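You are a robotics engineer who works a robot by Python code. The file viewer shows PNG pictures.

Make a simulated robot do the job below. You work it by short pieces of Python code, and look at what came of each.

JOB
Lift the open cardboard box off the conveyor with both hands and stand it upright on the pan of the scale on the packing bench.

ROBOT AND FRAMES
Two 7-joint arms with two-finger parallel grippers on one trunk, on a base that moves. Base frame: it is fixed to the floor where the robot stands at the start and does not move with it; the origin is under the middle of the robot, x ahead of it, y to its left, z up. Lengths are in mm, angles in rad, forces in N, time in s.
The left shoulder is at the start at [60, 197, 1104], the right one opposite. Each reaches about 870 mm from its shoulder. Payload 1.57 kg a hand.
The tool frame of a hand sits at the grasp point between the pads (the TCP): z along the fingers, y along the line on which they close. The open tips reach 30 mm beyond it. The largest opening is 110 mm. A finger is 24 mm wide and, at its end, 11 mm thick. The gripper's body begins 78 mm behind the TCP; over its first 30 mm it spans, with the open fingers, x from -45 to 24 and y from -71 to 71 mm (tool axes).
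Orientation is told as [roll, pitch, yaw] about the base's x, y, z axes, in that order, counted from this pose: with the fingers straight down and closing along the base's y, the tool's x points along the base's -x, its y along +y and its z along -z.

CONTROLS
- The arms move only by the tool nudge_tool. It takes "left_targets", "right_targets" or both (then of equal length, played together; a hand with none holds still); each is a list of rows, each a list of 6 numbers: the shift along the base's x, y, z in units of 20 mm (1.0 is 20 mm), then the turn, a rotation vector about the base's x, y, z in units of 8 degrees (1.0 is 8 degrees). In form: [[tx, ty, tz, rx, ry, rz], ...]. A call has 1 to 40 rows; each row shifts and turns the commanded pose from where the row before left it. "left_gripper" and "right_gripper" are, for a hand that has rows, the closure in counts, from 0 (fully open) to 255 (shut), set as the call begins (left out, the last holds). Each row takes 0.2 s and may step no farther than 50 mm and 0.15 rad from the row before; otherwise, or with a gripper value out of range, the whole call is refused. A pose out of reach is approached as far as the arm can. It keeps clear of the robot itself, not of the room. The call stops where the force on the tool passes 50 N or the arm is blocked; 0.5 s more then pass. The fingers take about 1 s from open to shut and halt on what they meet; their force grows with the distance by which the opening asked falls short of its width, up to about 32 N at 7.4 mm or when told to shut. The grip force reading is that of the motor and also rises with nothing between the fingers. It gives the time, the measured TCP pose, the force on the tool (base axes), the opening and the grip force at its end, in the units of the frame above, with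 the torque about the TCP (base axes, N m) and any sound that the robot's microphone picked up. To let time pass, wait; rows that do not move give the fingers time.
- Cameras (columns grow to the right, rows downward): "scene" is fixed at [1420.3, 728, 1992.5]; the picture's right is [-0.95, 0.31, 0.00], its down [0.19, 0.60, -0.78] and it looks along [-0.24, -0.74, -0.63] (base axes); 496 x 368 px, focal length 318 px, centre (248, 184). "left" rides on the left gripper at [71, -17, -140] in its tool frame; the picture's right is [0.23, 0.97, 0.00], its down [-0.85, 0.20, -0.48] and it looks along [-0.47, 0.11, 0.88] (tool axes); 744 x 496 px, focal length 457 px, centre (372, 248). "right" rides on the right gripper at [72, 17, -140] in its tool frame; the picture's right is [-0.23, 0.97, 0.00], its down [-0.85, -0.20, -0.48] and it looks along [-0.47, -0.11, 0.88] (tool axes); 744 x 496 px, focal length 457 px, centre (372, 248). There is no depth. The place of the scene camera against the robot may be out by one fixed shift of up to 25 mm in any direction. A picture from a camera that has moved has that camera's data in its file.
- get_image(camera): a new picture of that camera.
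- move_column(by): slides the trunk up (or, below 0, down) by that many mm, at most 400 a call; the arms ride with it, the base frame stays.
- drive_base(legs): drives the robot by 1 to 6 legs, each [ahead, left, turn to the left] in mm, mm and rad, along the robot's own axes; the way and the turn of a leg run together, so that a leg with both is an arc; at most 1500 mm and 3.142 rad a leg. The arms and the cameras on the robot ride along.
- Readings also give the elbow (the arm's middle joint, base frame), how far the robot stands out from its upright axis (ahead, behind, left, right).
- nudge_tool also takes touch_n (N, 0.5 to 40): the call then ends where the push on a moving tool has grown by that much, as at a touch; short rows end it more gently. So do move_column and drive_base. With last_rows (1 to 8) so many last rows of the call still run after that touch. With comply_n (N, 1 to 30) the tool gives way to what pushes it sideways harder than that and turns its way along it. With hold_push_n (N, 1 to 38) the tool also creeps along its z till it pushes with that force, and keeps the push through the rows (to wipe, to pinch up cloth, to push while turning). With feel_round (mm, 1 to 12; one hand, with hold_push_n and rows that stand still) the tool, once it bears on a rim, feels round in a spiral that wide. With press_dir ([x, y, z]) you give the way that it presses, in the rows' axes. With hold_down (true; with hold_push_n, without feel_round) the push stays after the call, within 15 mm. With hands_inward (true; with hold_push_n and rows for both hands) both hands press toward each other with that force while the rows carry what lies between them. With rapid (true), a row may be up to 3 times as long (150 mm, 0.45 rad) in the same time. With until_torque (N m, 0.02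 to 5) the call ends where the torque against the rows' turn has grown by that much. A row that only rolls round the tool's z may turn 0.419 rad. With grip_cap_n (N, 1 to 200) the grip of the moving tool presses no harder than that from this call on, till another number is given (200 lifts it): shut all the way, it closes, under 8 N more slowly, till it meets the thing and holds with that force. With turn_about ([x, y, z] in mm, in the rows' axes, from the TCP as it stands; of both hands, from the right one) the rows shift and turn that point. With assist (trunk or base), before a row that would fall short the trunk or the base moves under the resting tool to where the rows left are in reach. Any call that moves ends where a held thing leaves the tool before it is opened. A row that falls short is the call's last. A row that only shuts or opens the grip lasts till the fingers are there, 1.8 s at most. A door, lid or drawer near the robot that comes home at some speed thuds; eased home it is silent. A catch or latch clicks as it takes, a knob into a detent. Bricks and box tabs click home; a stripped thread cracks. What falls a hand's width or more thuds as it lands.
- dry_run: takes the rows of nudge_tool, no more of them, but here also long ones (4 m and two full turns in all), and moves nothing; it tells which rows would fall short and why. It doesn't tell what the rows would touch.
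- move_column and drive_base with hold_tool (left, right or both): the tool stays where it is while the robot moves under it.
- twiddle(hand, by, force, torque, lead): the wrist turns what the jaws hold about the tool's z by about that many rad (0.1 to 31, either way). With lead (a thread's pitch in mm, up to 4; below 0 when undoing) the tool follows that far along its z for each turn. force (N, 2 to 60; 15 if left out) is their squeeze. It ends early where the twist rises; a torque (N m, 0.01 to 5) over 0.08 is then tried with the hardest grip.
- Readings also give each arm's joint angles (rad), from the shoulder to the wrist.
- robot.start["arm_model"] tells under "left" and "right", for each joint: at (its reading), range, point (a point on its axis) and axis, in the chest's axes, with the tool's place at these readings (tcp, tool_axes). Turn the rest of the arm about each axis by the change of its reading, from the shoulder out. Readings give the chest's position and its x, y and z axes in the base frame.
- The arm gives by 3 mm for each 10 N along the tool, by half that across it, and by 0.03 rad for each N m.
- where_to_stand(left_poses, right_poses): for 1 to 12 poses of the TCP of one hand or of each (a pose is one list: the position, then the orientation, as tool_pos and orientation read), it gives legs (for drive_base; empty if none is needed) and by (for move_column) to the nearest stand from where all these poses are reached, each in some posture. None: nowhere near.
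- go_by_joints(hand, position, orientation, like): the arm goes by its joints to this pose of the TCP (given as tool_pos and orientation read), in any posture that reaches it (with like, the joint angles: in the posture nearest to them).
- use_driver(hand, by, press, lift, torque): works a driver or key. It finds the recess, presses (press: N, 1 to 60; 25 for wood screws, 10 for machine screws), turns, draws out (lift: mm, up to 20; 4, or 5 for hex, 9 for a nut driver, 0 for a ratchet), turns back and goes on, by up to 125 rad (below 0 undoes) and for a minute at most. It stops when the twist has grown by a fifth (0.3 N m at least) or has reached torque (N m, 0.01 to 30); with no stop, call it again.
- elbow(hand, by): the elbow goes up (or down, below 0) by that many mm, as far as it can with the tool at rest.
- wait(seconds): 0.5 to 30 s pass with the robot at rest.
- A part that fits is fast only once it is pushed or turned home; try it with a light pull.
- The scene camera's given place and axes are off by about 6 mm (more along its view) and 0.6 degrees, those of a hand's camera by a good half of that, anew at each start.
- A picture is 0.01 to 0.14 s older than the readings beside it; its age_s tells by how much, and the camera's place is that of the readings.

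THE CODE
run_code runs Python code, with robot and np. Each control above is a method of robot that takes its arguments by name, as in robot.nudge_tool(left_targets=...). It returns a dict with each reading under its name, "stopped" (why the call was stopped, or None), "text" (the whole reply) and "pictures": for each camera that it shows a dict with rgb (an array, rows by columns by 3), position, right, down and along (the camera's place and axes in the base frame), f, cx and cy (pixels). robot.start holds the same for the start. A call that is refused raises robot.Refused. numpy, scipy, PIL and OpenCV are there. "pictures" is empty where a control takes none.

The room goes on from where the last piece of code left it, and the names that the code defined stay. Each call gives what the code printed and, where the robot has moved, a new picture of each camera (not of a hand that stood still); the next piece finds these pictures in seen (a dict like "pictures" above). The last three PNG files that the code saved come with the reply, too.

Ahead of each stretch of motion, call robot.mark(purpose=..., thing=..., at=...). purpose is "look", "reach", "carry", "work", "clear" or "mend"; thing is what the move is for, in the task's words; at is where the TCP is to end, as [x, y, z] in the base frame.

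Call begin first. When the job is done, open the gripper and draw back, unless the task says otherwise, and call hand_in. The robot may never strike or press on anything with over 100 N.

Request:
begin()

```text
The code runs in /workdir/runs/start0.
t: 0.0
left_tool_pos: [436.9, 343.4, 920.4]
left_orientation: [-0.001, 0.0, -0.001]
left_force: [-0.2, 0.0, 0.5]
left_ft_torque: [-0.01, -0.01, -0.01]
left_grip_width: 110.1
left_grasp_force: 0.1
left_joint angles: [0.382, 0.445, 0.012, 1.951, -0.005, 0.744, -0.367]
left_elbow: [213.6, 260.5, 1369.6]
right_tool_pos: [515.9, -62.2, 1018.9]
right_orientation: [-0.001, 0.003, 0.0]
right_force: [0.7, -0.2, -1.1]
right_ft_torque: [0.02, 0.01, 0.03]
right_grip_width: 110.0
right_grasp_force: 0.1
right_joint angles: [-0.33, 0.489, -0.058, 1.522, 0.03, 1.131, 0.267]
right_elbow: [226.9, -141.4, 1363.4]
trunk travel left (down, up): [-599.0, 391.0]
robot x, y, heading: [0.9, 0.7, -0.001]
stands out: [562.0, 290.0, 415.0, 281.0]
chest position: [3.5, 1.7, 1103.9]
chest axes: [[1.0, 0.0, -0.0023], [0.0, 1.0, -0.001], [0.0023, 0.001, 1.0]]
at 0 s; pictures: scene, right, left
```

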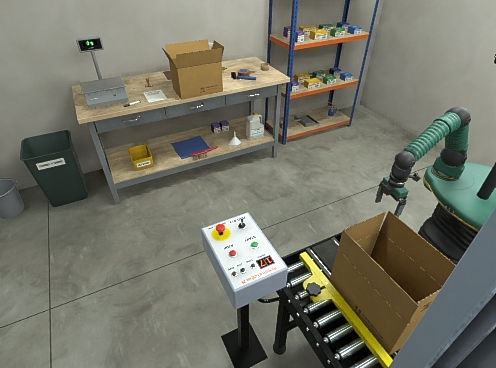

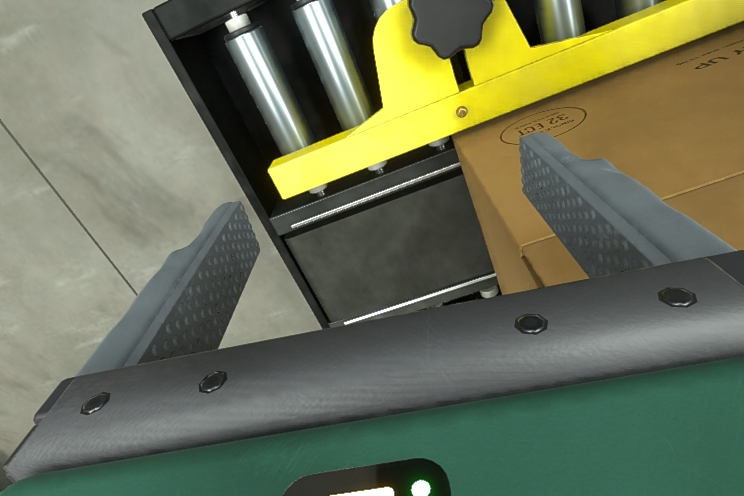

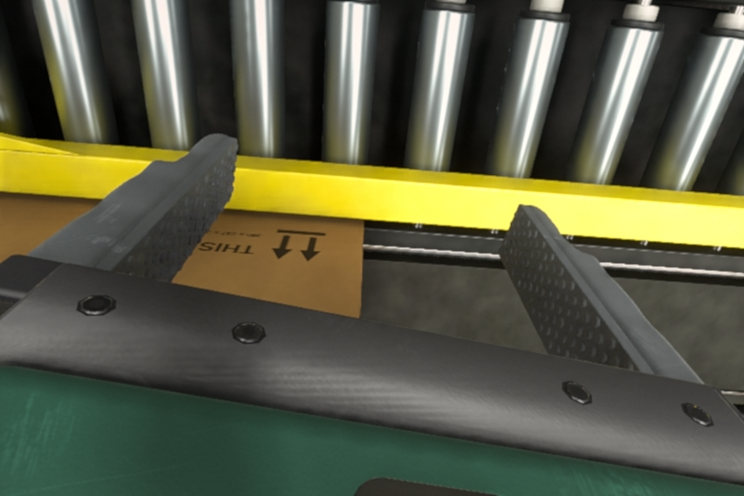

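```python
from PIL import Image
import json
S=robot.start
print(S.keys())
for k,v in S['pictures'].items():
    print(k,{a:(b if a!='rgb' else b.shape) for a,b in v.items()})
print(S['arm_model'])
print(S['text'])
sc=S['pictures']['scene']['rgb']
Image.fromarray(sc).resize((496*3,368*3),Image.LANCZOS).save('s.png')
Image.fromarray(sc[150:368,270:496]).resize((226*5,218*5),Image.LANCZOS).save('s1.png')
Image.fromarray(sc[20:160,60:300]).resize((240*6,140*6),Image.LANCZOS).save('s2.png')
```

```text
dict_keys(['stopped', 'text', 't', 'left_tool_pos', 'left_orientation', 'left_force', 'left_ft_torque', 'left_grip_width', 'left_grasp_force', 'left_joint angles', 'left_elbow', 'right_tool_pos', 'right_orientation', 'right_force', 'right_ft_torque', 'right_grip_width', 'right_grasp_force', 'right_joint angles', 'right_elbow', 'trunk travel left (down, up)', 'robot x, y, heading', 'stands out', 'chest position', 'chest axes', 'pictures', 'arm_model'])
scene {'position': array([1420.3,  728. , 1992.5]), 'right': array([-0.9518,  0.3066,  0.    ]), 'down': array([ 0.1935,  0.6006, -0.7758]), 'along': array([-0.2379, -0.7384, -0.631 ]), 'f': 318.3, 'cx': 248.0, 'cy': 184.0, 'age_s': 0.023, 'rgb': (368, 496, 3)}
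right {'position': array([ 444.4,  -46.5, 1157.1]), 'right': array([ 0.2264,  0.974 , -0.001 ]), 'down': array([ 0.8555, -0.1984,  0.4784]), 'along': array([ 0.4657, -0.1092, -0.8781]), 'f': 457.1, 'cx': 372.0, 'cy': 248.0, 'age_s': 0.02, 'rgb': (496, 744, 3)}
left {'position': array([ 366.6,  327.5, 1061.9]), 'right': array([-0.2283,  0.9736, -0.0019]), 'down': array([0.8545, 0.2013, 0.4789]), 'along': array([ 0.4667,  0.1077, -0.8779]), 'f': 457.1, 'cx': 372.0, 'cy': 248.0, 'age_s': 0.046, 'rgb': (496, 744, 3)}
{'left': {'at': [0.3817, 0.44488, 0.01274, 1.95093, -0.00524, 0.74421, -0.36582], 'range': [[-2.25147, 2.25147], [-0.31416, 2.70526], [-2.56563, 2.56563], [0.03491, 2.56563], [-2.86234, 2.86234], [-2.00713, 2.00713], [-3.00197, 3.00197]], 'point': [[57.7, 196.1, -98.7], [57.5, 196.0, 1.3], [94.5, 210.9, 85.5], [210.8, 257.1, 266.8], [297.9, 290.6, 218.4], [431.7, 341.7, 64.3], [432.0, 341.7, -5.7]], 'axis': [[-0.0023, -0.001, 1.0], [-0.3725, 0.928, 0.0001], [-0.3973, -0.1594, -0.9037], [-0.3619, 0.9322, -0.0053], [-0.6357, -0.2426, 0.7328], [-0.3583, 0.9336, -0.0017], [-0.0046, 0.0001, 1.0]], 'slides': [False, False, False, False, False, False, False], 'tcp': [432.8, 341.6, -178.7], 'tool_axes': [[-1.0, -0.0006, -0.0046], [-0.0006, 1.0, -0.0001], [0.0046, -0.0001, -1.0]]}, 'right': {'at': [-0.32952, 0.48799, -0.0576, 1.52175, 0.0295, 1.1315, 0.26634], 'range': [[-2.25147, 2.25147], [-0.31416, 2.70526], [-2.56563, 2.56563], [0.03491, 2.56563], [-2.86234, 2.86234], [-2.00713, 2.00713], [-3.00197, 3.00197]], 'point': [[57.7, -198.2, -99.1], [57.5, -198.3, 0.9], [98.6, -184.3, 83.3], [225.0, -143.3, 259.1], [325.7, -114.7, 249.5], [509.7, -64.5, 160.7], [510.0, -64.4, 90.7]], 'axis': [[0.0023, 0.001, -1.0], [-0.3237, 0.9462, 0.0002], [0.4416, 0.1508, 0.8844], [-0.275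, 0.9611, -0.0266], [0.8747, 0.2386, -0.422], [-0.2631, 0.9648, 0.0001], [0.0036, 0.0011, -1.0]], 'slides': [False, False, False, False, False, False, False], 'tcp': [510.6, -64.2, -82.3], 'tool_axes': [[-1.0, 0.0, -0.0036], [0.0, 1.0, 0.0011], [0.0036, 0.0011, -1.0]]}}
t: 0.0
left_tool_pos: [436.9, 343.4, 920.4]
left_orientation: [-0.001, 0.0, -0.001]
left_force: [-0.2, 0.0, 0.5]
left_ft_torque: [-0.01, -0.01, -0.01]
left_grip_width: 110.1
left_grasp_force: 0.1
left_joint angles: [0.382, 0.445, 0.012, 1.951, -0.005, 0.744, -0.367]
left_elbow: [213.6, 260.5, 1369.6]
right_tool_pos: [515.9, -62.2, 1018.9]
right_orientation: [-0.001, 0.003, 0.0]
right_force: [0.7, -0.2, -1.1]
right_ft_torque: [0.02, 0.01, 0.03]
right_grip_width: 110.0
right_grasp_force: 0.1
right_joint angles: [-0.33, 0.489, -0.058, 1.522, 0.03, 1.131, 0.267]
right_elbow: [226.9, -141.4, 1363.4]
trunk travel left (down, up): [-599.0, 391.0]
robot x, y, heading: [0.9, 0.7, -0.001]
stands out: [562.0, 290.0, 415.0, 281.0]
chest position: [3.5, 1.7, 1103.9]
chest axes: [[1.0, 0.0, -0.0023], [0.0, 1.0, -0.001], [0.0023, 0.001, 1.0]]
at 0 s; pictures: s.png, s1.png, s2.png
```

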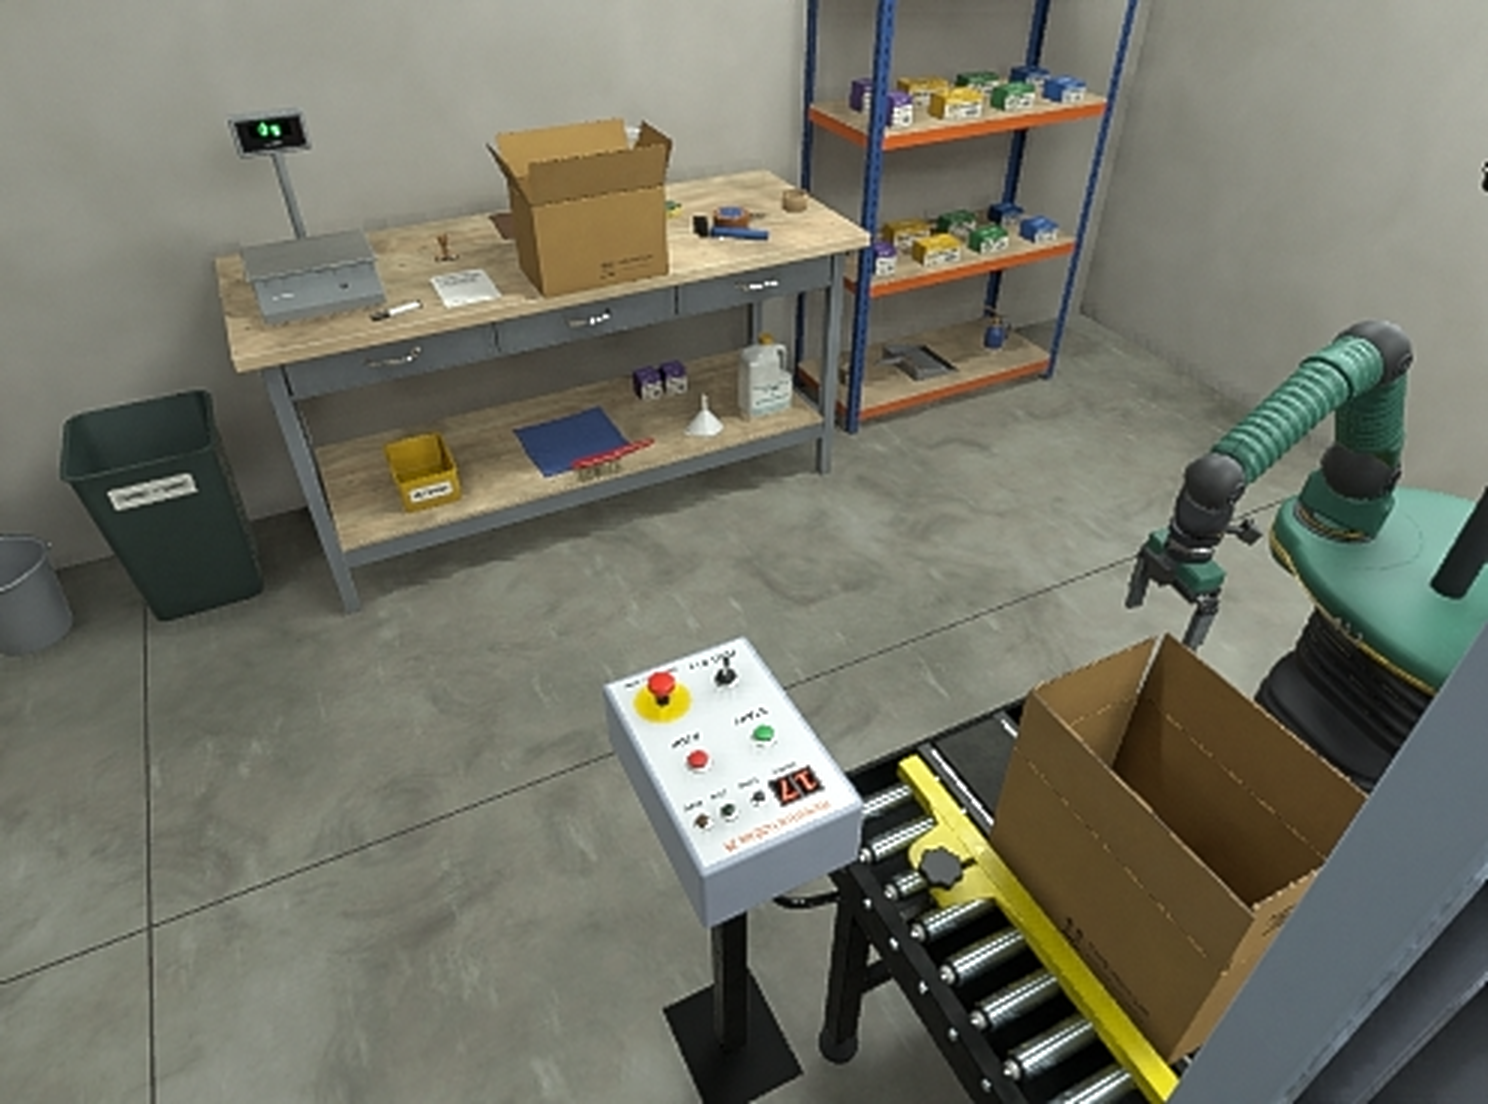

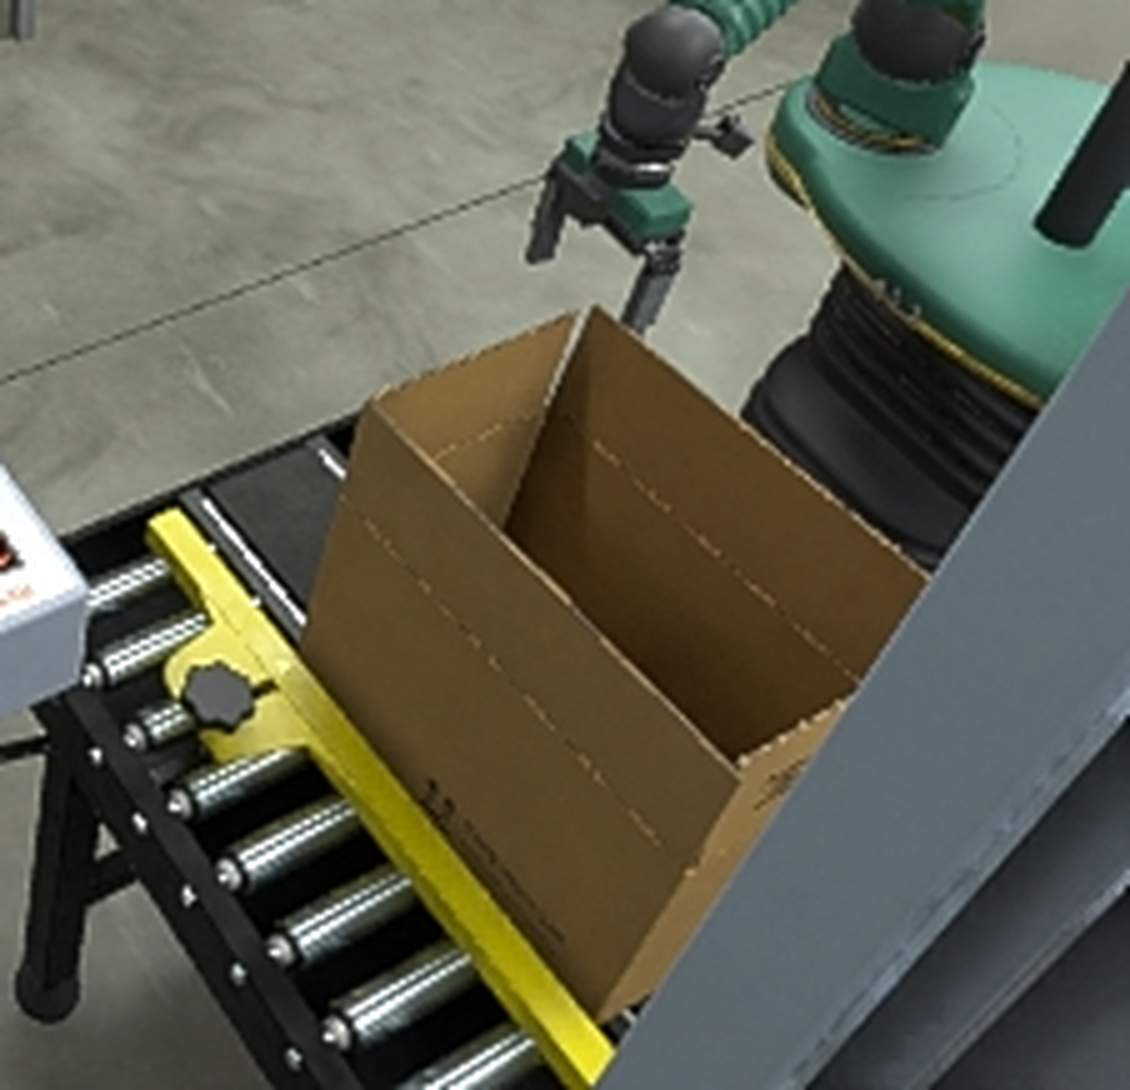

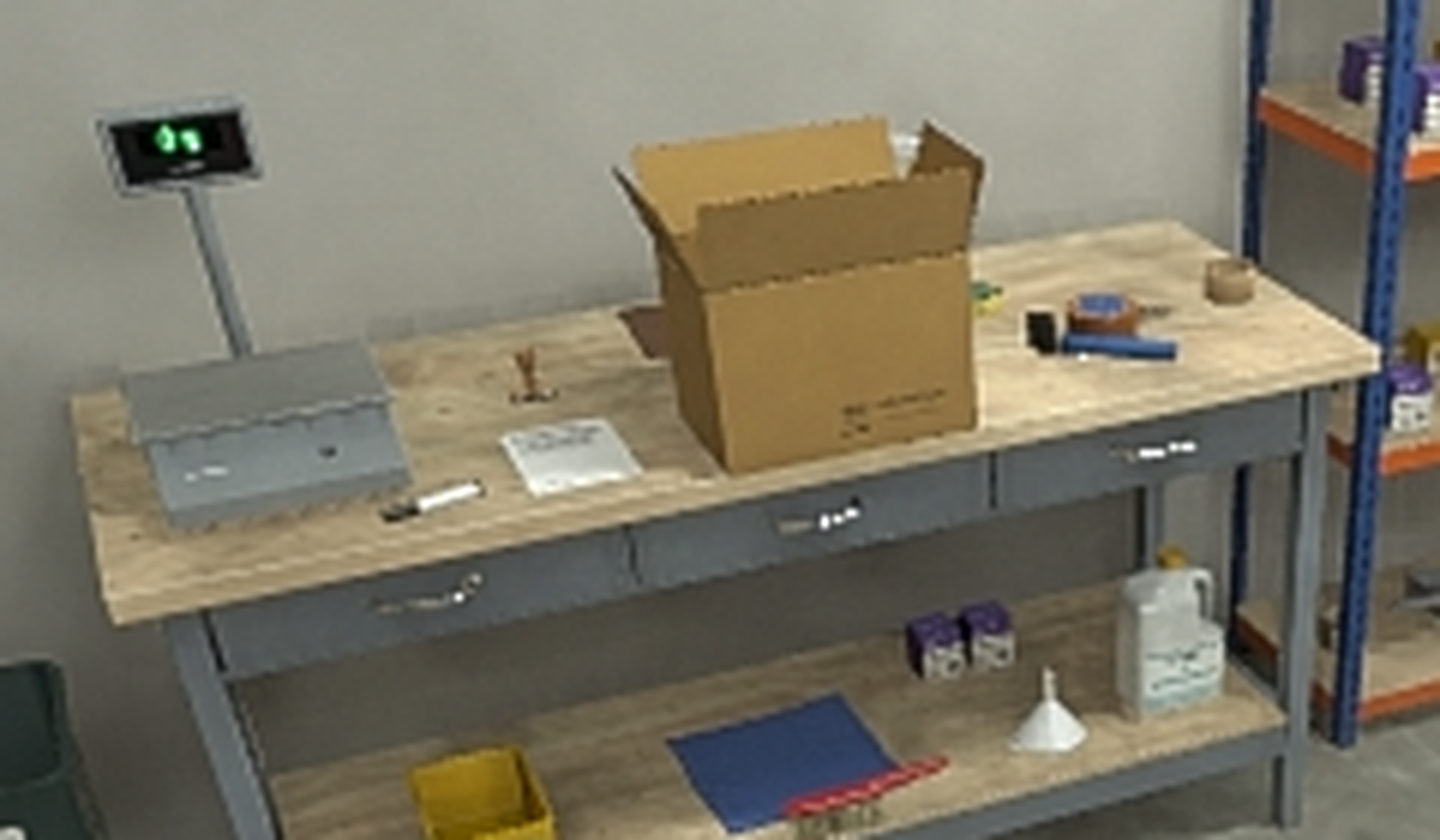

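```python
P0=S['pictures']
def ray(c,u,v):
    d=c['along']+c['right']*(u-c['cx'])/c['f']+c['down']*(v-c['cy'])/c['f']
    return np.array(c['position'],float), d/np.linalg.norm(d)
def onz(c,u,v,z):
    o,d=ray(c,u,v); return o+d*(z-o[2])/d[2]
def onax(c,u,v,ax,val):
    o,d=ray(c,u,v); return o+d*(val-o[ax])/d[ax]
def proj(c,p):
    q=np.array(p,float)-c['position']
    z=q@c['along']
    return np.array([c['cx']+c['f']*(q@c['right'])/z, c['cy']+c['f']*(q@c['down'])/z])
def tri(rays):
    A=np.zeros((3,3));b=np.zeros(3)
    for o,d in rays:
        M=np.eye(3)-np.outer(d,d);A+=M;b+=M@o
    p=np.linalg.solve(A,b)
    return p,[np.linalg.norm(np.cross(p-o,d)) for o,d in rays]
np.set_printoptions(precision=1,suppress=True)
def crop(c,x0,y0,x1,y1,s,name,grid=True):
    from PIL import ImageDraw
    im=Image.fromarray(c['rgb'][y0:y1,x0:x1]).resize(((x1-x0)*s,(y1-y0)*s),Image.BICUBIC)
    if grid:
        d=ImageDraw.Draw(im)
        st=10 if s>=6 else (20 if s>=3 else 50)
        for x in range((x0//st+1)*st,x1,st):
            d.line([((x-x0+.5)*s,0),((x-x0+.5)*s,8)],fill=(255,0,0)); d.text(((x-x0+.5)*s+2,8),str(x),fill=(255,0,0))
        for y in range((y0//st+1)*st,y1,st):
            d.line([(0,(y-y0+.5)*s),(8,(y-y0+.5)*s)],fill=(255,0,0)); d.text((10,(y-y0+.5)*s-5),str(y),fill=(255,0,0))
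    im.save(name); return im
crop(P0['right'],400,0,744,320,4,'a.png')
crop(P0['left'],150,130,550,340,3,'b.png')
crop(P0['scene'],320,200,470,368,8,'c.png')
print(proj(P0['scene'],S['right_tool_pos']),proj(P0['scene'],S['left_tool_pos']))
for dy in(-55,55): print(proj(P0['scene'],np.array(S['right_tool_pos'])+[0,dy*1.1,-30]))
```

```text
[387.3 207.8] [466.  293.4]
[377.3 204. ]
[394.2 221.9]
at 0 s; pictures: a.png, b.png, c.png
```

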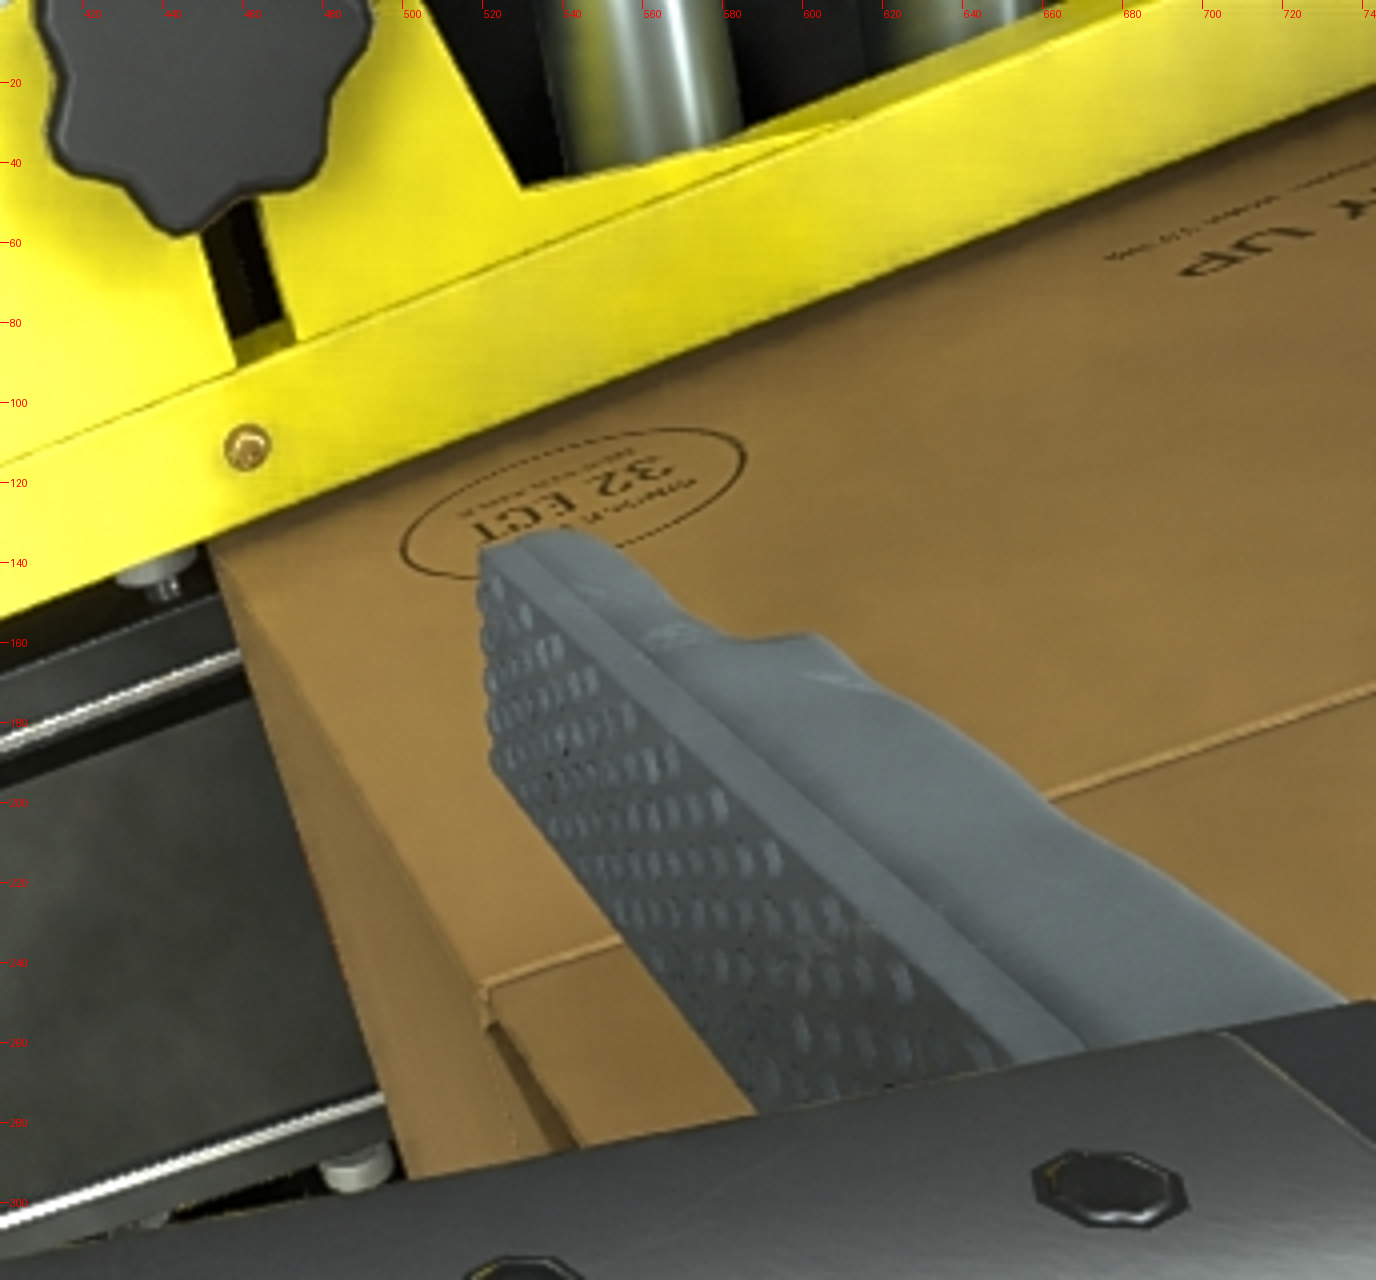

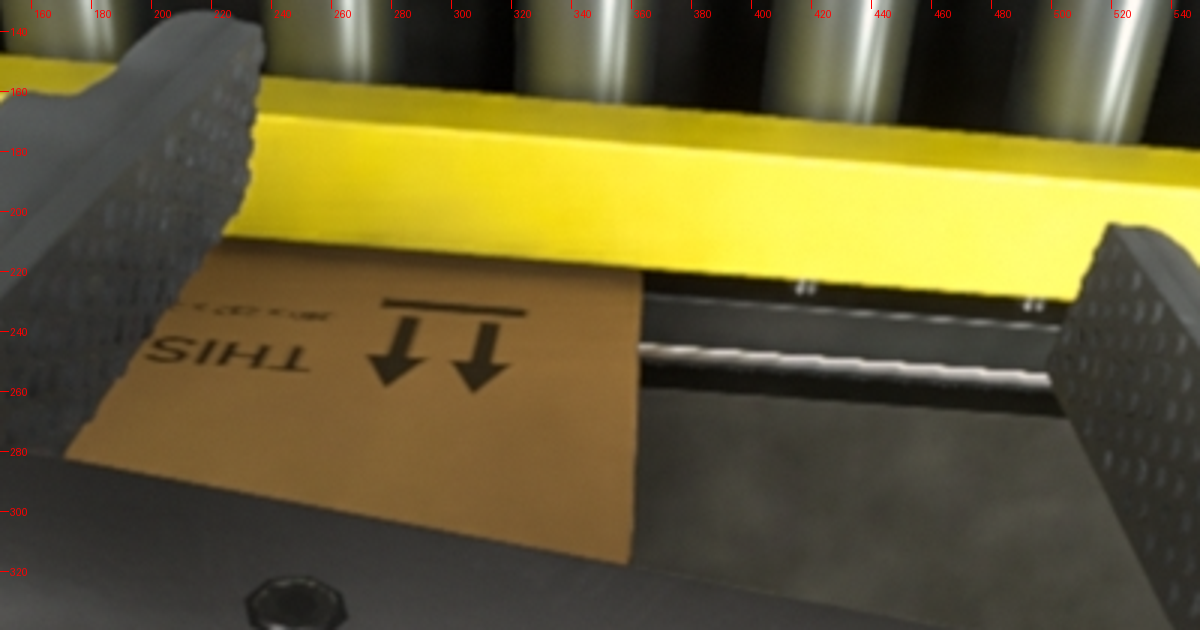

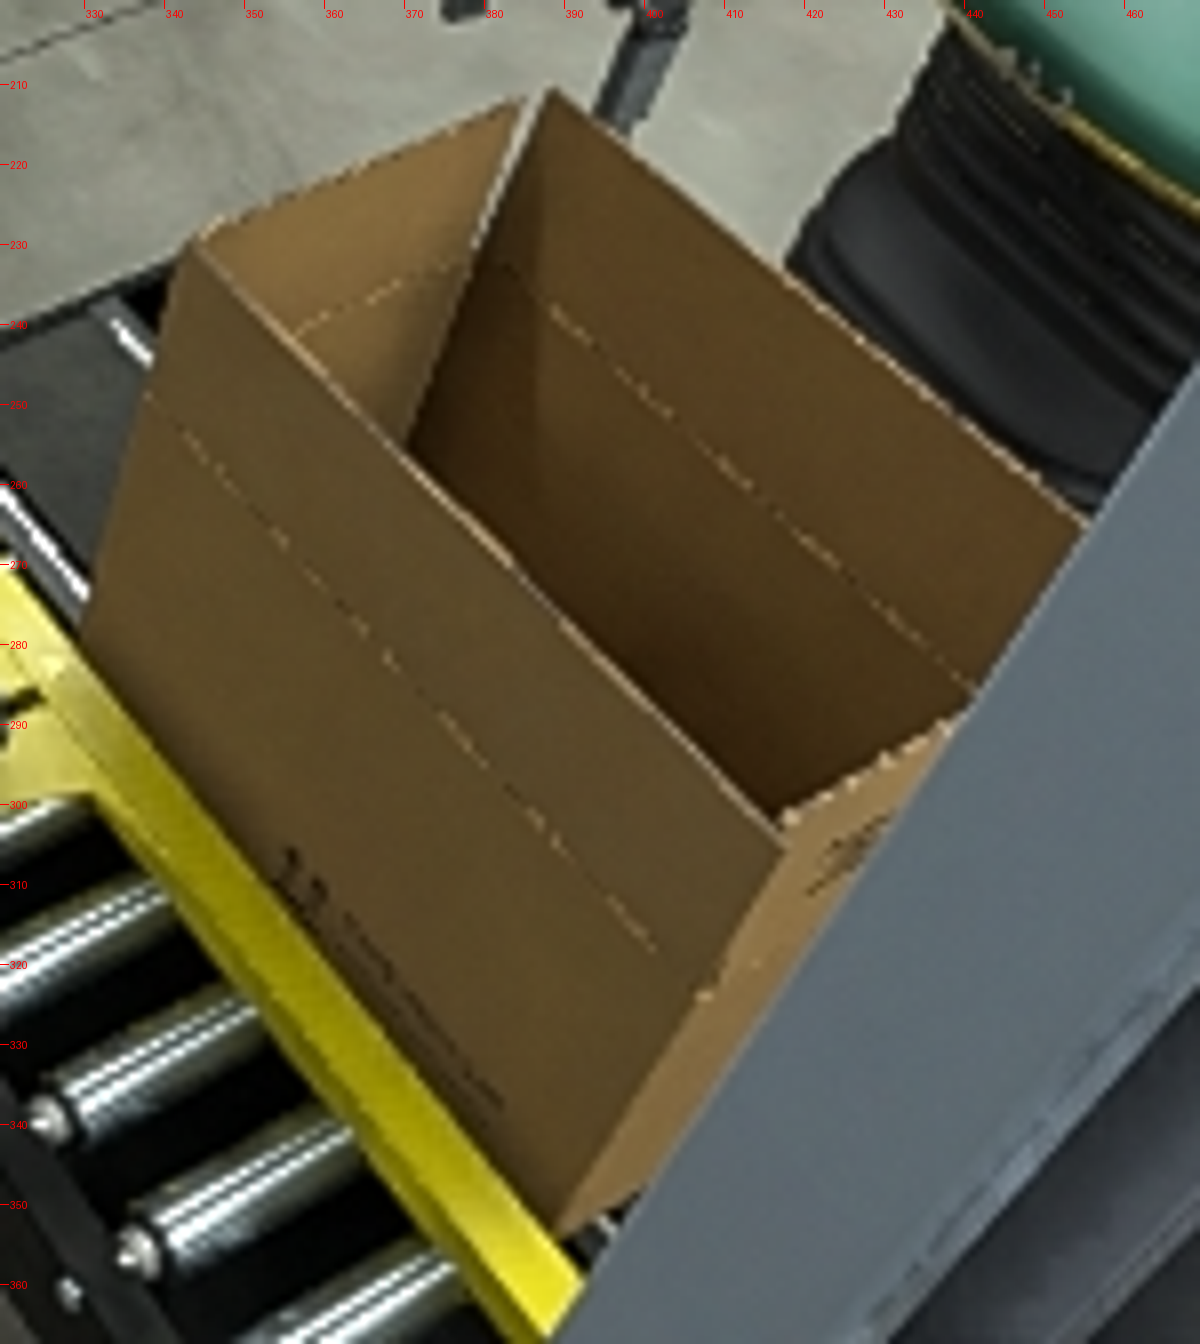

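```python
from scipy.optimize import least_squares
from scipy.spatial.transform import Rotation as Rot
def cam_adj(c,dp,dr):
    R=Rot.from_rotvec(dr).as_matrix()
    d=dict(c); d['position']=np.array(c['position'])+dp
    for k in('right','down','along'): d[k]=R@c[k]
    return d
def bpt(p,sx,sy,z):
    cx,cy,yaw,W,L=p[:5]
    c,s=np.cos(yaw),np.sin(yaw)
    return np.array([cx+c*sx*W/2-s*sy*L/2, cy+s*sx*W/2+c*sy*L/2, z])
def lined(c,a,b,uv):
    pa,pb=proj(c,a),proj(c,b); d=(pb-pa)/np.linalg.norm(pb-pa)
    e=np.array(uv)-pa
    return d[0]*e[1]-d[1]*e[0]
def res(p):
    z0,z1,z2=p[5:8]
    cs=cam_adj(P0['scene'],p[8:11],p[11:14]); cr=cam_adj(P0['right'],p[14:17],p[17:20]); cl=cam_adj(P0['left'],p[20:23],p[23:26])
    B=lambda sx,sy,z:bpt(p,sx,sy,z)
    r=[]
    h=np.array([.5,.5])
    for pt,uv in [(B(1,-1,z2),(344,229.5)),(B(-1,-1,z2),(387,210.5)),(B(1,1,z2),(417.5,305)),(B(1,-1,z1),(337.7,249)),(B(-1,-1,z1),(378.5,230)),(B(1,1,z1),(407.7,323.5))]:
        r+=list((proj(cs,pt)-uv-h)/1.0)
    for a,b,uv in [(B(1,-1,z0),B(1,-1,z1),(329.5,279)),(B(1,1,z0),B(1,1,z1),(388.5,354)),(B(-1,-1,z2),B(-1,1,z2),(455.5,265)),(B(-1,-1,z1),B(-1,1,z1),(441,285.5)),(B(1,1,z0),B(-1,1,z0),(398.5,349))]:
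        r.append(lined(cs,a,b,uv+h))
    r+=list((proj(cr,B(-1,-1,z1))-(520.5,246)-h)/1.5)
    for a,b,uv in [(B(-1,-1,z0),B(-1,-1,z1),(470,165)),(B(-1,-1,z0),B(1,-1,z0),(453,140)),(B(-1,-1,z0),B(1,-1,z0),(502,294)),(B(-1,-1,z1),B(-1,1,z1),(661,199)),(B(-1,-1,z1),B(-1,1,z1),(743,171.5)),(B(-1,-1,z1),B(1,-1,z1),(528,285))]:
        r.append(lined(cr,a,b,uv+h)/1.5)
    for uv in[(363.5,220),(359.5,318)]:
        r.append(lined(cl,B(-1,1,z0),B(-1,1,z1),uv+h)/1.5)
    # finger tip in scene
    r+=list((proj(cs,np.array(S['right_tool_pos'])+[0,-60,-30])-(377.5,201.5)-h)/1.5)
    r+=list(p[8:11]/14)+list(p[11:14]/0.007)+list(p[14:17]/3)+list(p[17:20]/0.005)+list(p[20:23]/3)+list(p[23:26]/0.005)
    return np.array(r)
p0=np.r_[700,180,0,230,380,600,850,950,np.zeros(18)]
f=least_squares(res,p0,x_scale=np.r_[10,10,.01,10,10,10,10,10,[10,10,10,.01,.01,.01]*3])
np.set_printoptions(precision=3,suppress=True)
print(f.x);print(f.fun)
print(np.sqrt(np.diag(np.linalg.inv(f.jac.T@f.jac))))
bp=f.x
Image.fromarray(P0['left']['rgb'][215:270,190:340][::-1,::-1]).resize((1200,700),Image.BICUBIC).save('a.png')
Image.fromarray(P0['right']['rgb'][20:90,660:744][::-1,::-1]).resize((84*12,70*12),Image.BICUBIC).save('b.png')
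```

```text
[ 662.749  197.556    0.157  231.98   357.767  686.078  942.486 1062.737
    1.44     6.813   -4.915   -0.001   -0.003   -0.002    0.49    -0.813
    0.211   -0.      -0.       0.001    0.017   -0.089   -0.      -0.
   -0.      -0.   ]
[-0.733 -0.264  0.057 -0.13   1.395 -0.24   0.152  0.104  1.085  0.107
 -0.822  0.371 -0.197  0.48  -1.088  0.333  0.173 -1.172  0.352  0.344
 -0.33   0.117 -0.002 -0.069  1.09  -0.008 -0.003 -0.563 -0.177  0.103
  0.487 -0.351 -0.135 -0.427 -0.346  0.163 -0.271  0.07  -0.061 -0.054
  0.114  0.006 -0.03  -0.    -0.014 -0.003 -0.008]
[ 4.394  2.553  0.007  3.706  3.236 20.694  6.057  6.263 10.082  8.045
 10.439  0.005  0.005  0.005  2.887  2.65   2.988  0.004  0.005  0.005
  2.988  2.635  3.     0.005  0.005  0.005]
at 0 s; pictures: a.png, b.png
```

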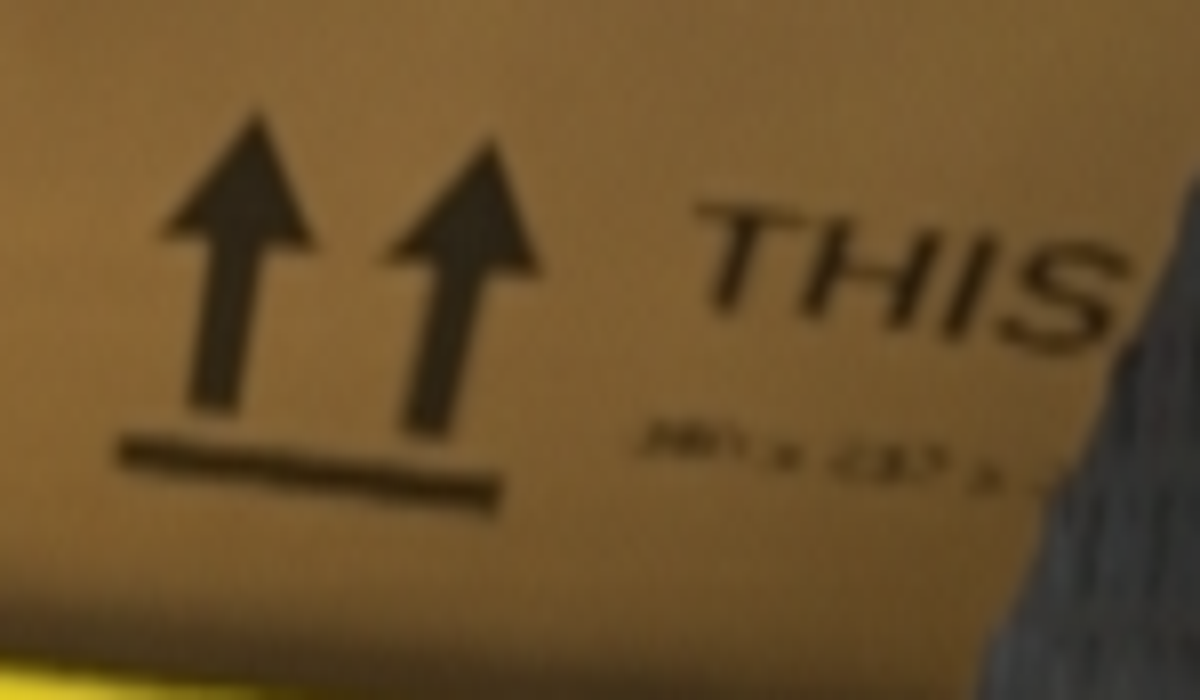

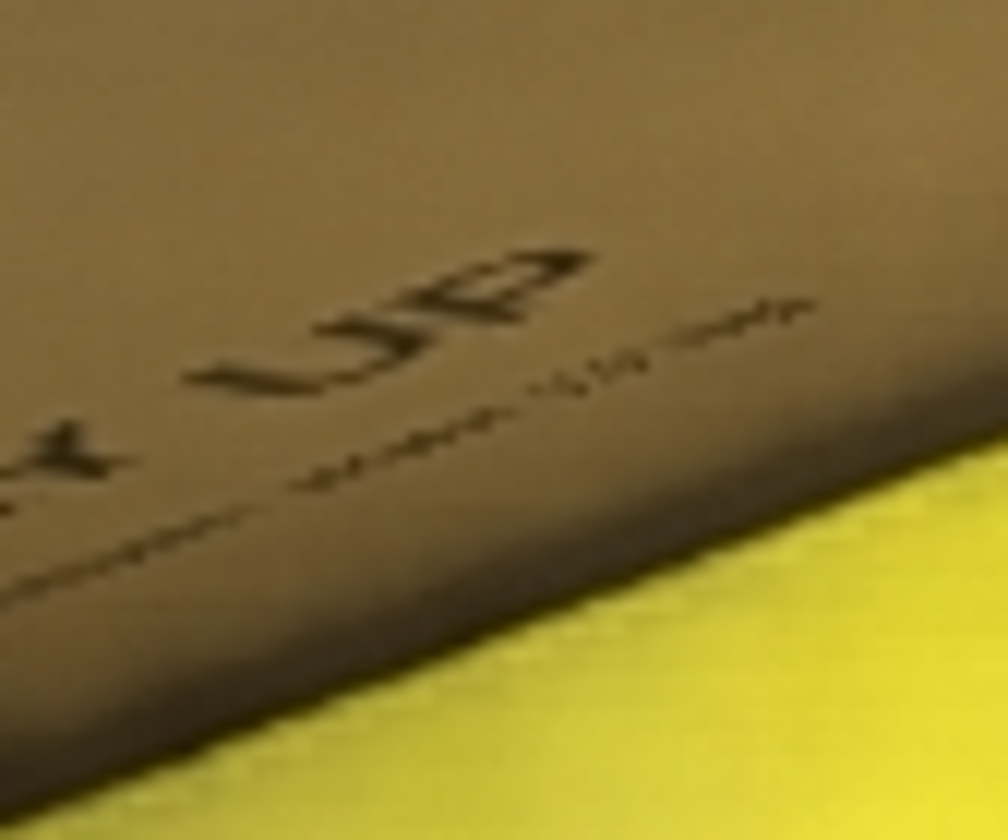

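```python
ims=[robot.get_image(camera='scene')['pictures']['scene'] for i in range(8)]
SC=dict(ims[0]); SC['rgb']=np.mean([i['rgb'] for i in ims],0).round().astype(np.uint8)
crop(SC,65,30,155,130,12,'a.png')
crop(SC,60,100,160,215,10,'b.png')
crop(SC,230,45,310,170,9,'c.png')
```

```text
at 0 s; pictures: a.png, b.png, c.png
```

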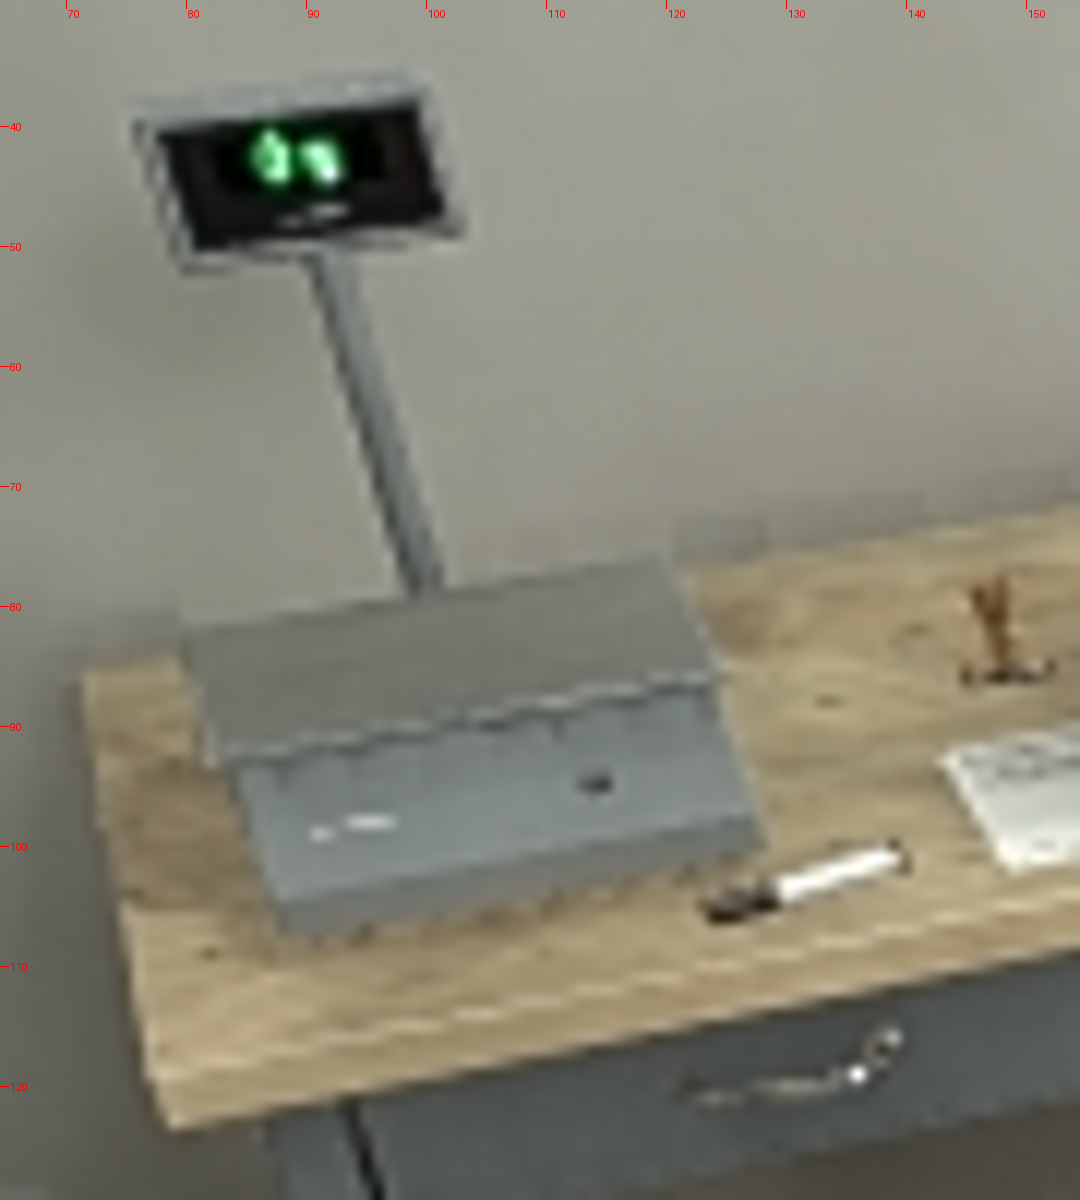

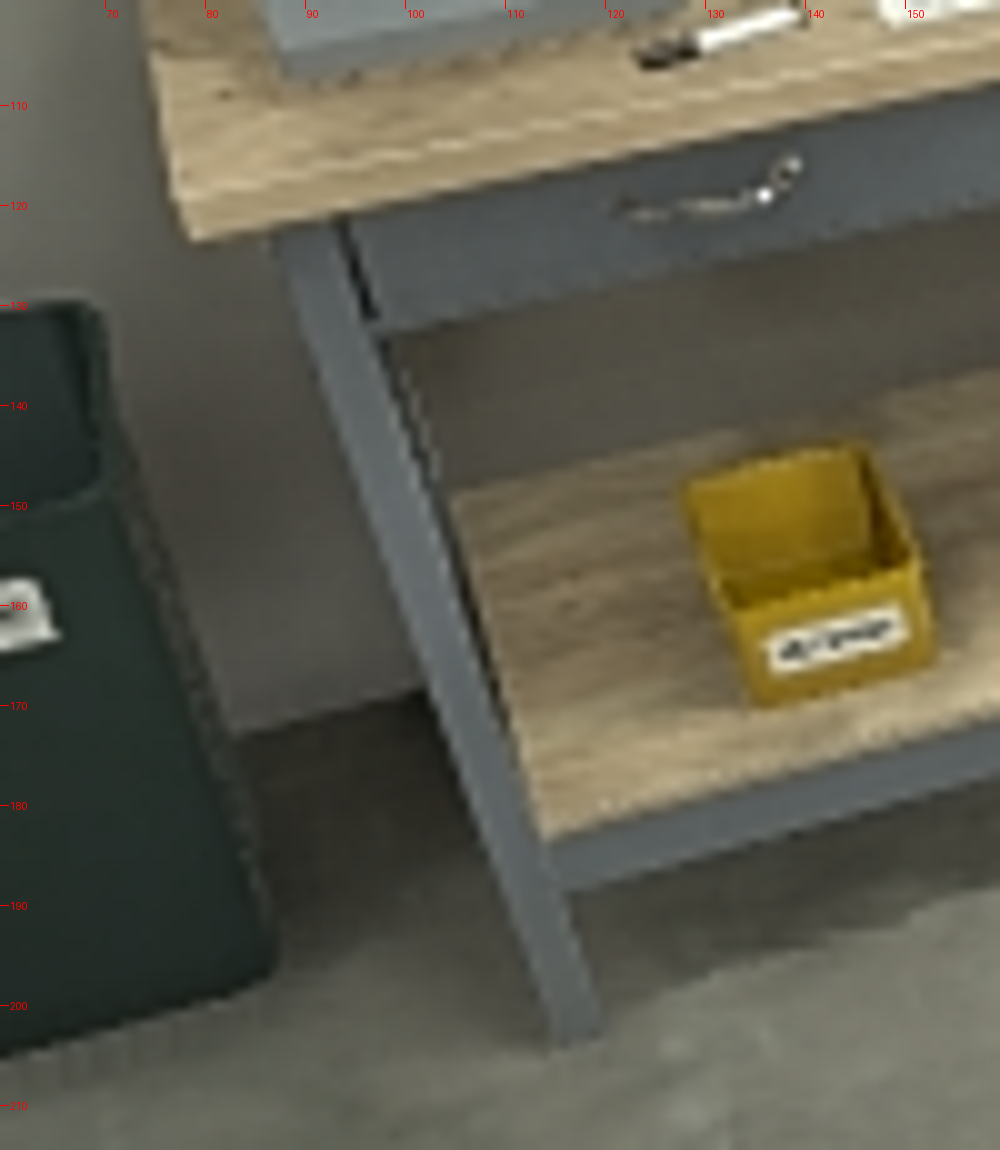

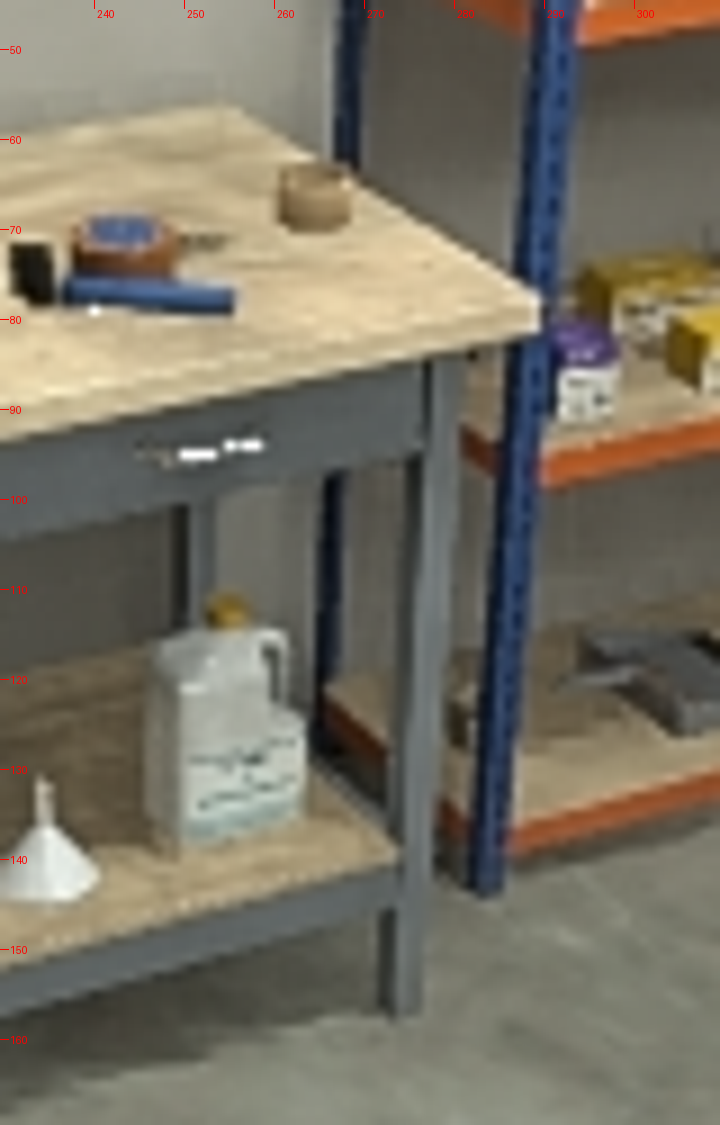

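```python
np.set_printoptions(precision=1,suppress=True)
CS=cam_adj(SC,bp[8:11],bp[11:14])
fl=onz(CS,115.5,204.7,0);fr=onz(CS,277,158,0);print('legs',fl,fr,np.arctan2(*(fl-fr)[[1,0]]))
print('wall',onz(CS,83,173.5,0),onz(CS,102,168.5,0),onz(CS,360,104.5,0),onz(CS,425,142,0))
for z in(850,880,900,920):
    q=[onz(CS,u+.5,v+.5,z) for u,v in[(77,119.5),(289.5,77.5),(255,56),(71.5,85.5)]]
    print(z,q,np.linalg.norm(q[0]-q[1]),np.linalg.norm(q[0]-q[3]))
for z in(960,980,1000,1020):
    q=[onz(CS,u+.5,v+.5,z) for u,v in[(82,92.5),(124.5,85.5),(119.5,75.5),(79.5,81.7)]]
    print(z,q,np.mean(q,0),np.linalg.norm(q[0]-q[1]),np.linalg.norm(q[0]-q[3]))
print('scale foot',[onz(CS,u+.5,v+.5,890) for u,v in[(88.5,107.5),(128,100.5)]])
print('panel foot',[onz(CS,u/3,v/3,0) for u,v in[(665,1003),(752,968),(803,1072)]])
for z in(900,1000,1100):print('panel',[onz(CS,u/3,v/3,z) for u,v in[(605,685),(745,637),(862,805),(705,875)]])
print('conv leg',onz(CS,838/3,1050/3,0))
print('conv end',onz(CS,850/3,778/3,690),onz(CS,1020/3,703/3,690))
cr=P0['right'];cl=P0['left']
print('conv near corner',onz(cr,115,14,690),onz(cr,322,328,690),onz(cl,640,0,690))
print('rail',onz(cr,282,199,730),onz(cr,743,22,730),onz(cl,363,219,730),onz(cl,743,248,730))
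print('bin',onz(CS,157/3,618/3,0),onz(CS,262/3,592/3,0))
print('floor line',onz(CS,0,982/3,0),onz(CS,1130/3,560/3,0),onz(CS,146/3,610/3,0),onz(CS,153/3,1100/3,0))
for z in(700,1000,1300,1600):print('pillar',onz(CS,1170/3,1104/3,z),onz(CS,1488/3,625/3,z))
```

```text
legs [ 1921.2 -1684.9     0. ] [  229.9 -1922.3     0. ] 0.13945458696662766
wall [ 2240.4 -2288.1     0. ] [ 2055.9 -2319.1     0. ] [-1397.2 -2799.3     0. ] [-1548.8 -1685.      0. ]
850 [array([ 1979.2, -1727.1,   850. ]), array([  113.7, -2001.1,   850. ]), array([  217.1, -2714.3,   850. ]), array([ 2084.1, -2452.1,   850. ])] 1885.5739691363483 732.528575540157
880 [array([ 1964.5, -1662.2,   880. ]), array([  148.2, -1929. ,   880. ]), array([  248.8, -2623.3,   880. ]), array([ 2066.7, -2368. ,   880. ])] 1835.8482831048325 713.2105925001658
900 [array([ 1954.7, -1618.9,   900. ]), array([  171.2, -1880.9,   900. ]), array([  270. , -2562.7,   900. ]), array([ 2055., -2312.,   900.])] 1802.6978257504886 700.3319371401726
920 [array([ 1944.9, -1575.6,   920. ]), array([  194.2, -1832.8,   920. ]), array([  291.2, -2502. ,   920. ]), array([ 2043.4, -2256. ,   920. ])] 1769.5473683961447 687.4532817801788
960 [array([ 1926.7, -1963.8,   960. ]), array([ 1603. , -2004.9,   960. ]), array([ 1639.6, -2253.8,   960. ]), array([ 1963.7, -2211.6,   960. ])] [ 1783.3 -2108.5   960. ] 326.2815808584126 250.59574219128595
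980 [array([ 1916.9, -1911.3,   980. ]), array([ 1599.5, -1951.6,   980. ]), array([ 1635.4, -2195.7,   980. ]), array([ 1953.2, -2154.3,   980. ])] [ 1776.2 -2053.2   980. ] 319.9311295726707 245.7183720099432
1000 [array([ 1907.1, -1858.7,  1000. ]), array([ 1596. , -1898.2,  1000. ]), array([ 1631.1, -2137.5,  1000. ]), array([ 1942.6, -2096.9,  1000. ])] [ 1769.2 -1997.9  1000. ] 313.5806782869292 240.84100182860135
1020 [array([ 1897.2, -1806.2,  1020. ]), array([ 1592.4, -1844.9,  1020. ]), array([ 1626.9, -2079.3,  1020. ]), array([ 1932.1, -2039.6,  1020. ])] [ 1762.2 -1942.5  1020. ] 307.2302270011872 235.96363164725906
scale foot [array([ 1891.6, -1824.6,   890. ]), array([ 1595.8, -1859.8,   890. ])]
panel foot [array([1290.3, -223.7,    0. ]), array([1093.9, -238.9,    0. ]), array([1065. ,   -6.4,   -0. ])]
panel [array([1315.9, -295.8,  900. ]), array([1078., -329.,  900.]), array([1027.9,   31.2,  900. ]), array([1260.8,   67.3,  900. ])]
panel [array([1325.6, -201. , 1000. ]), array([1109.6, -231.1, 1000. ]), array([1064.1,   95.9, 1000. ]), array([1275.6,  128.7, 1000. ])]
panel [array([1335.4, -106.3, 1100. ]), array([1141.2, -133.3, 1100. ]), array([1100.3,  160.6, 1100. ]), array([1290.4,  190. , 1100. ])]
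conv leg [983.2 -23.9   0. ]
conv end [ 949.4 -160.4  690. ] [ 593.8 -218.4  690. ]
conv near corner [ 403.  -277.6  690. ] [ 791.8 -193.8  690. ] [323.9 513.4 690. ]
rail [ 595.8 -175.1  730. ] [531.1 251.9 730. ] [519.  355.2 730. ] [472.8 666.4 730. ]
bin [ 2471.2 -1847.2     0. ] [ 2174.  -1875.3     0. ]
floor line [2625.  -706.6   -0. ] [ -509.2 -1158.6     0. ] [ 2508.7 -1897.4     0. ] [2280.3 -348.7    0. ]
pillar [768.9 432.1 700. ] [-369.4 -105.1  700. ]
pillar [ 921.   502.6 1000. ] [  47.9   90.6 1000. ]
pillar [1073.1  573.2 1300. ] [ 465.2  286.3 1300. ]
pillar [1225.2  643.7 1600. ] [ 882.6  482.  1600. ]
at 0 s; pictures: none, as the robot has not moved
```

```python
def avg(cam,n=6):
    ims=[robot.get_image(camera=cam)['pictures'][cam] for i in range(n)]
    c=dict(ims[0]); c['rgb']=np.mean([i['rgb'] for i in ims],0).round().astype(np.uint8); return c
def gam(c,g=0.5):
    d=dict(c); d['rgb']=(255*(c['rgb']/255.)**g).astype(np.uint8); return d
L0=avg('left');R0=avg('right')
crop(gam(L0),0,0,744,496,2,'a.png');crop(gam(R0),0,0,744,496,2,'b.png')
crop(gam(SC,.6),190,170,496,368,5,'c.png')
```

```text
at 0 s; pictures: a.png, b.png, c.png
```

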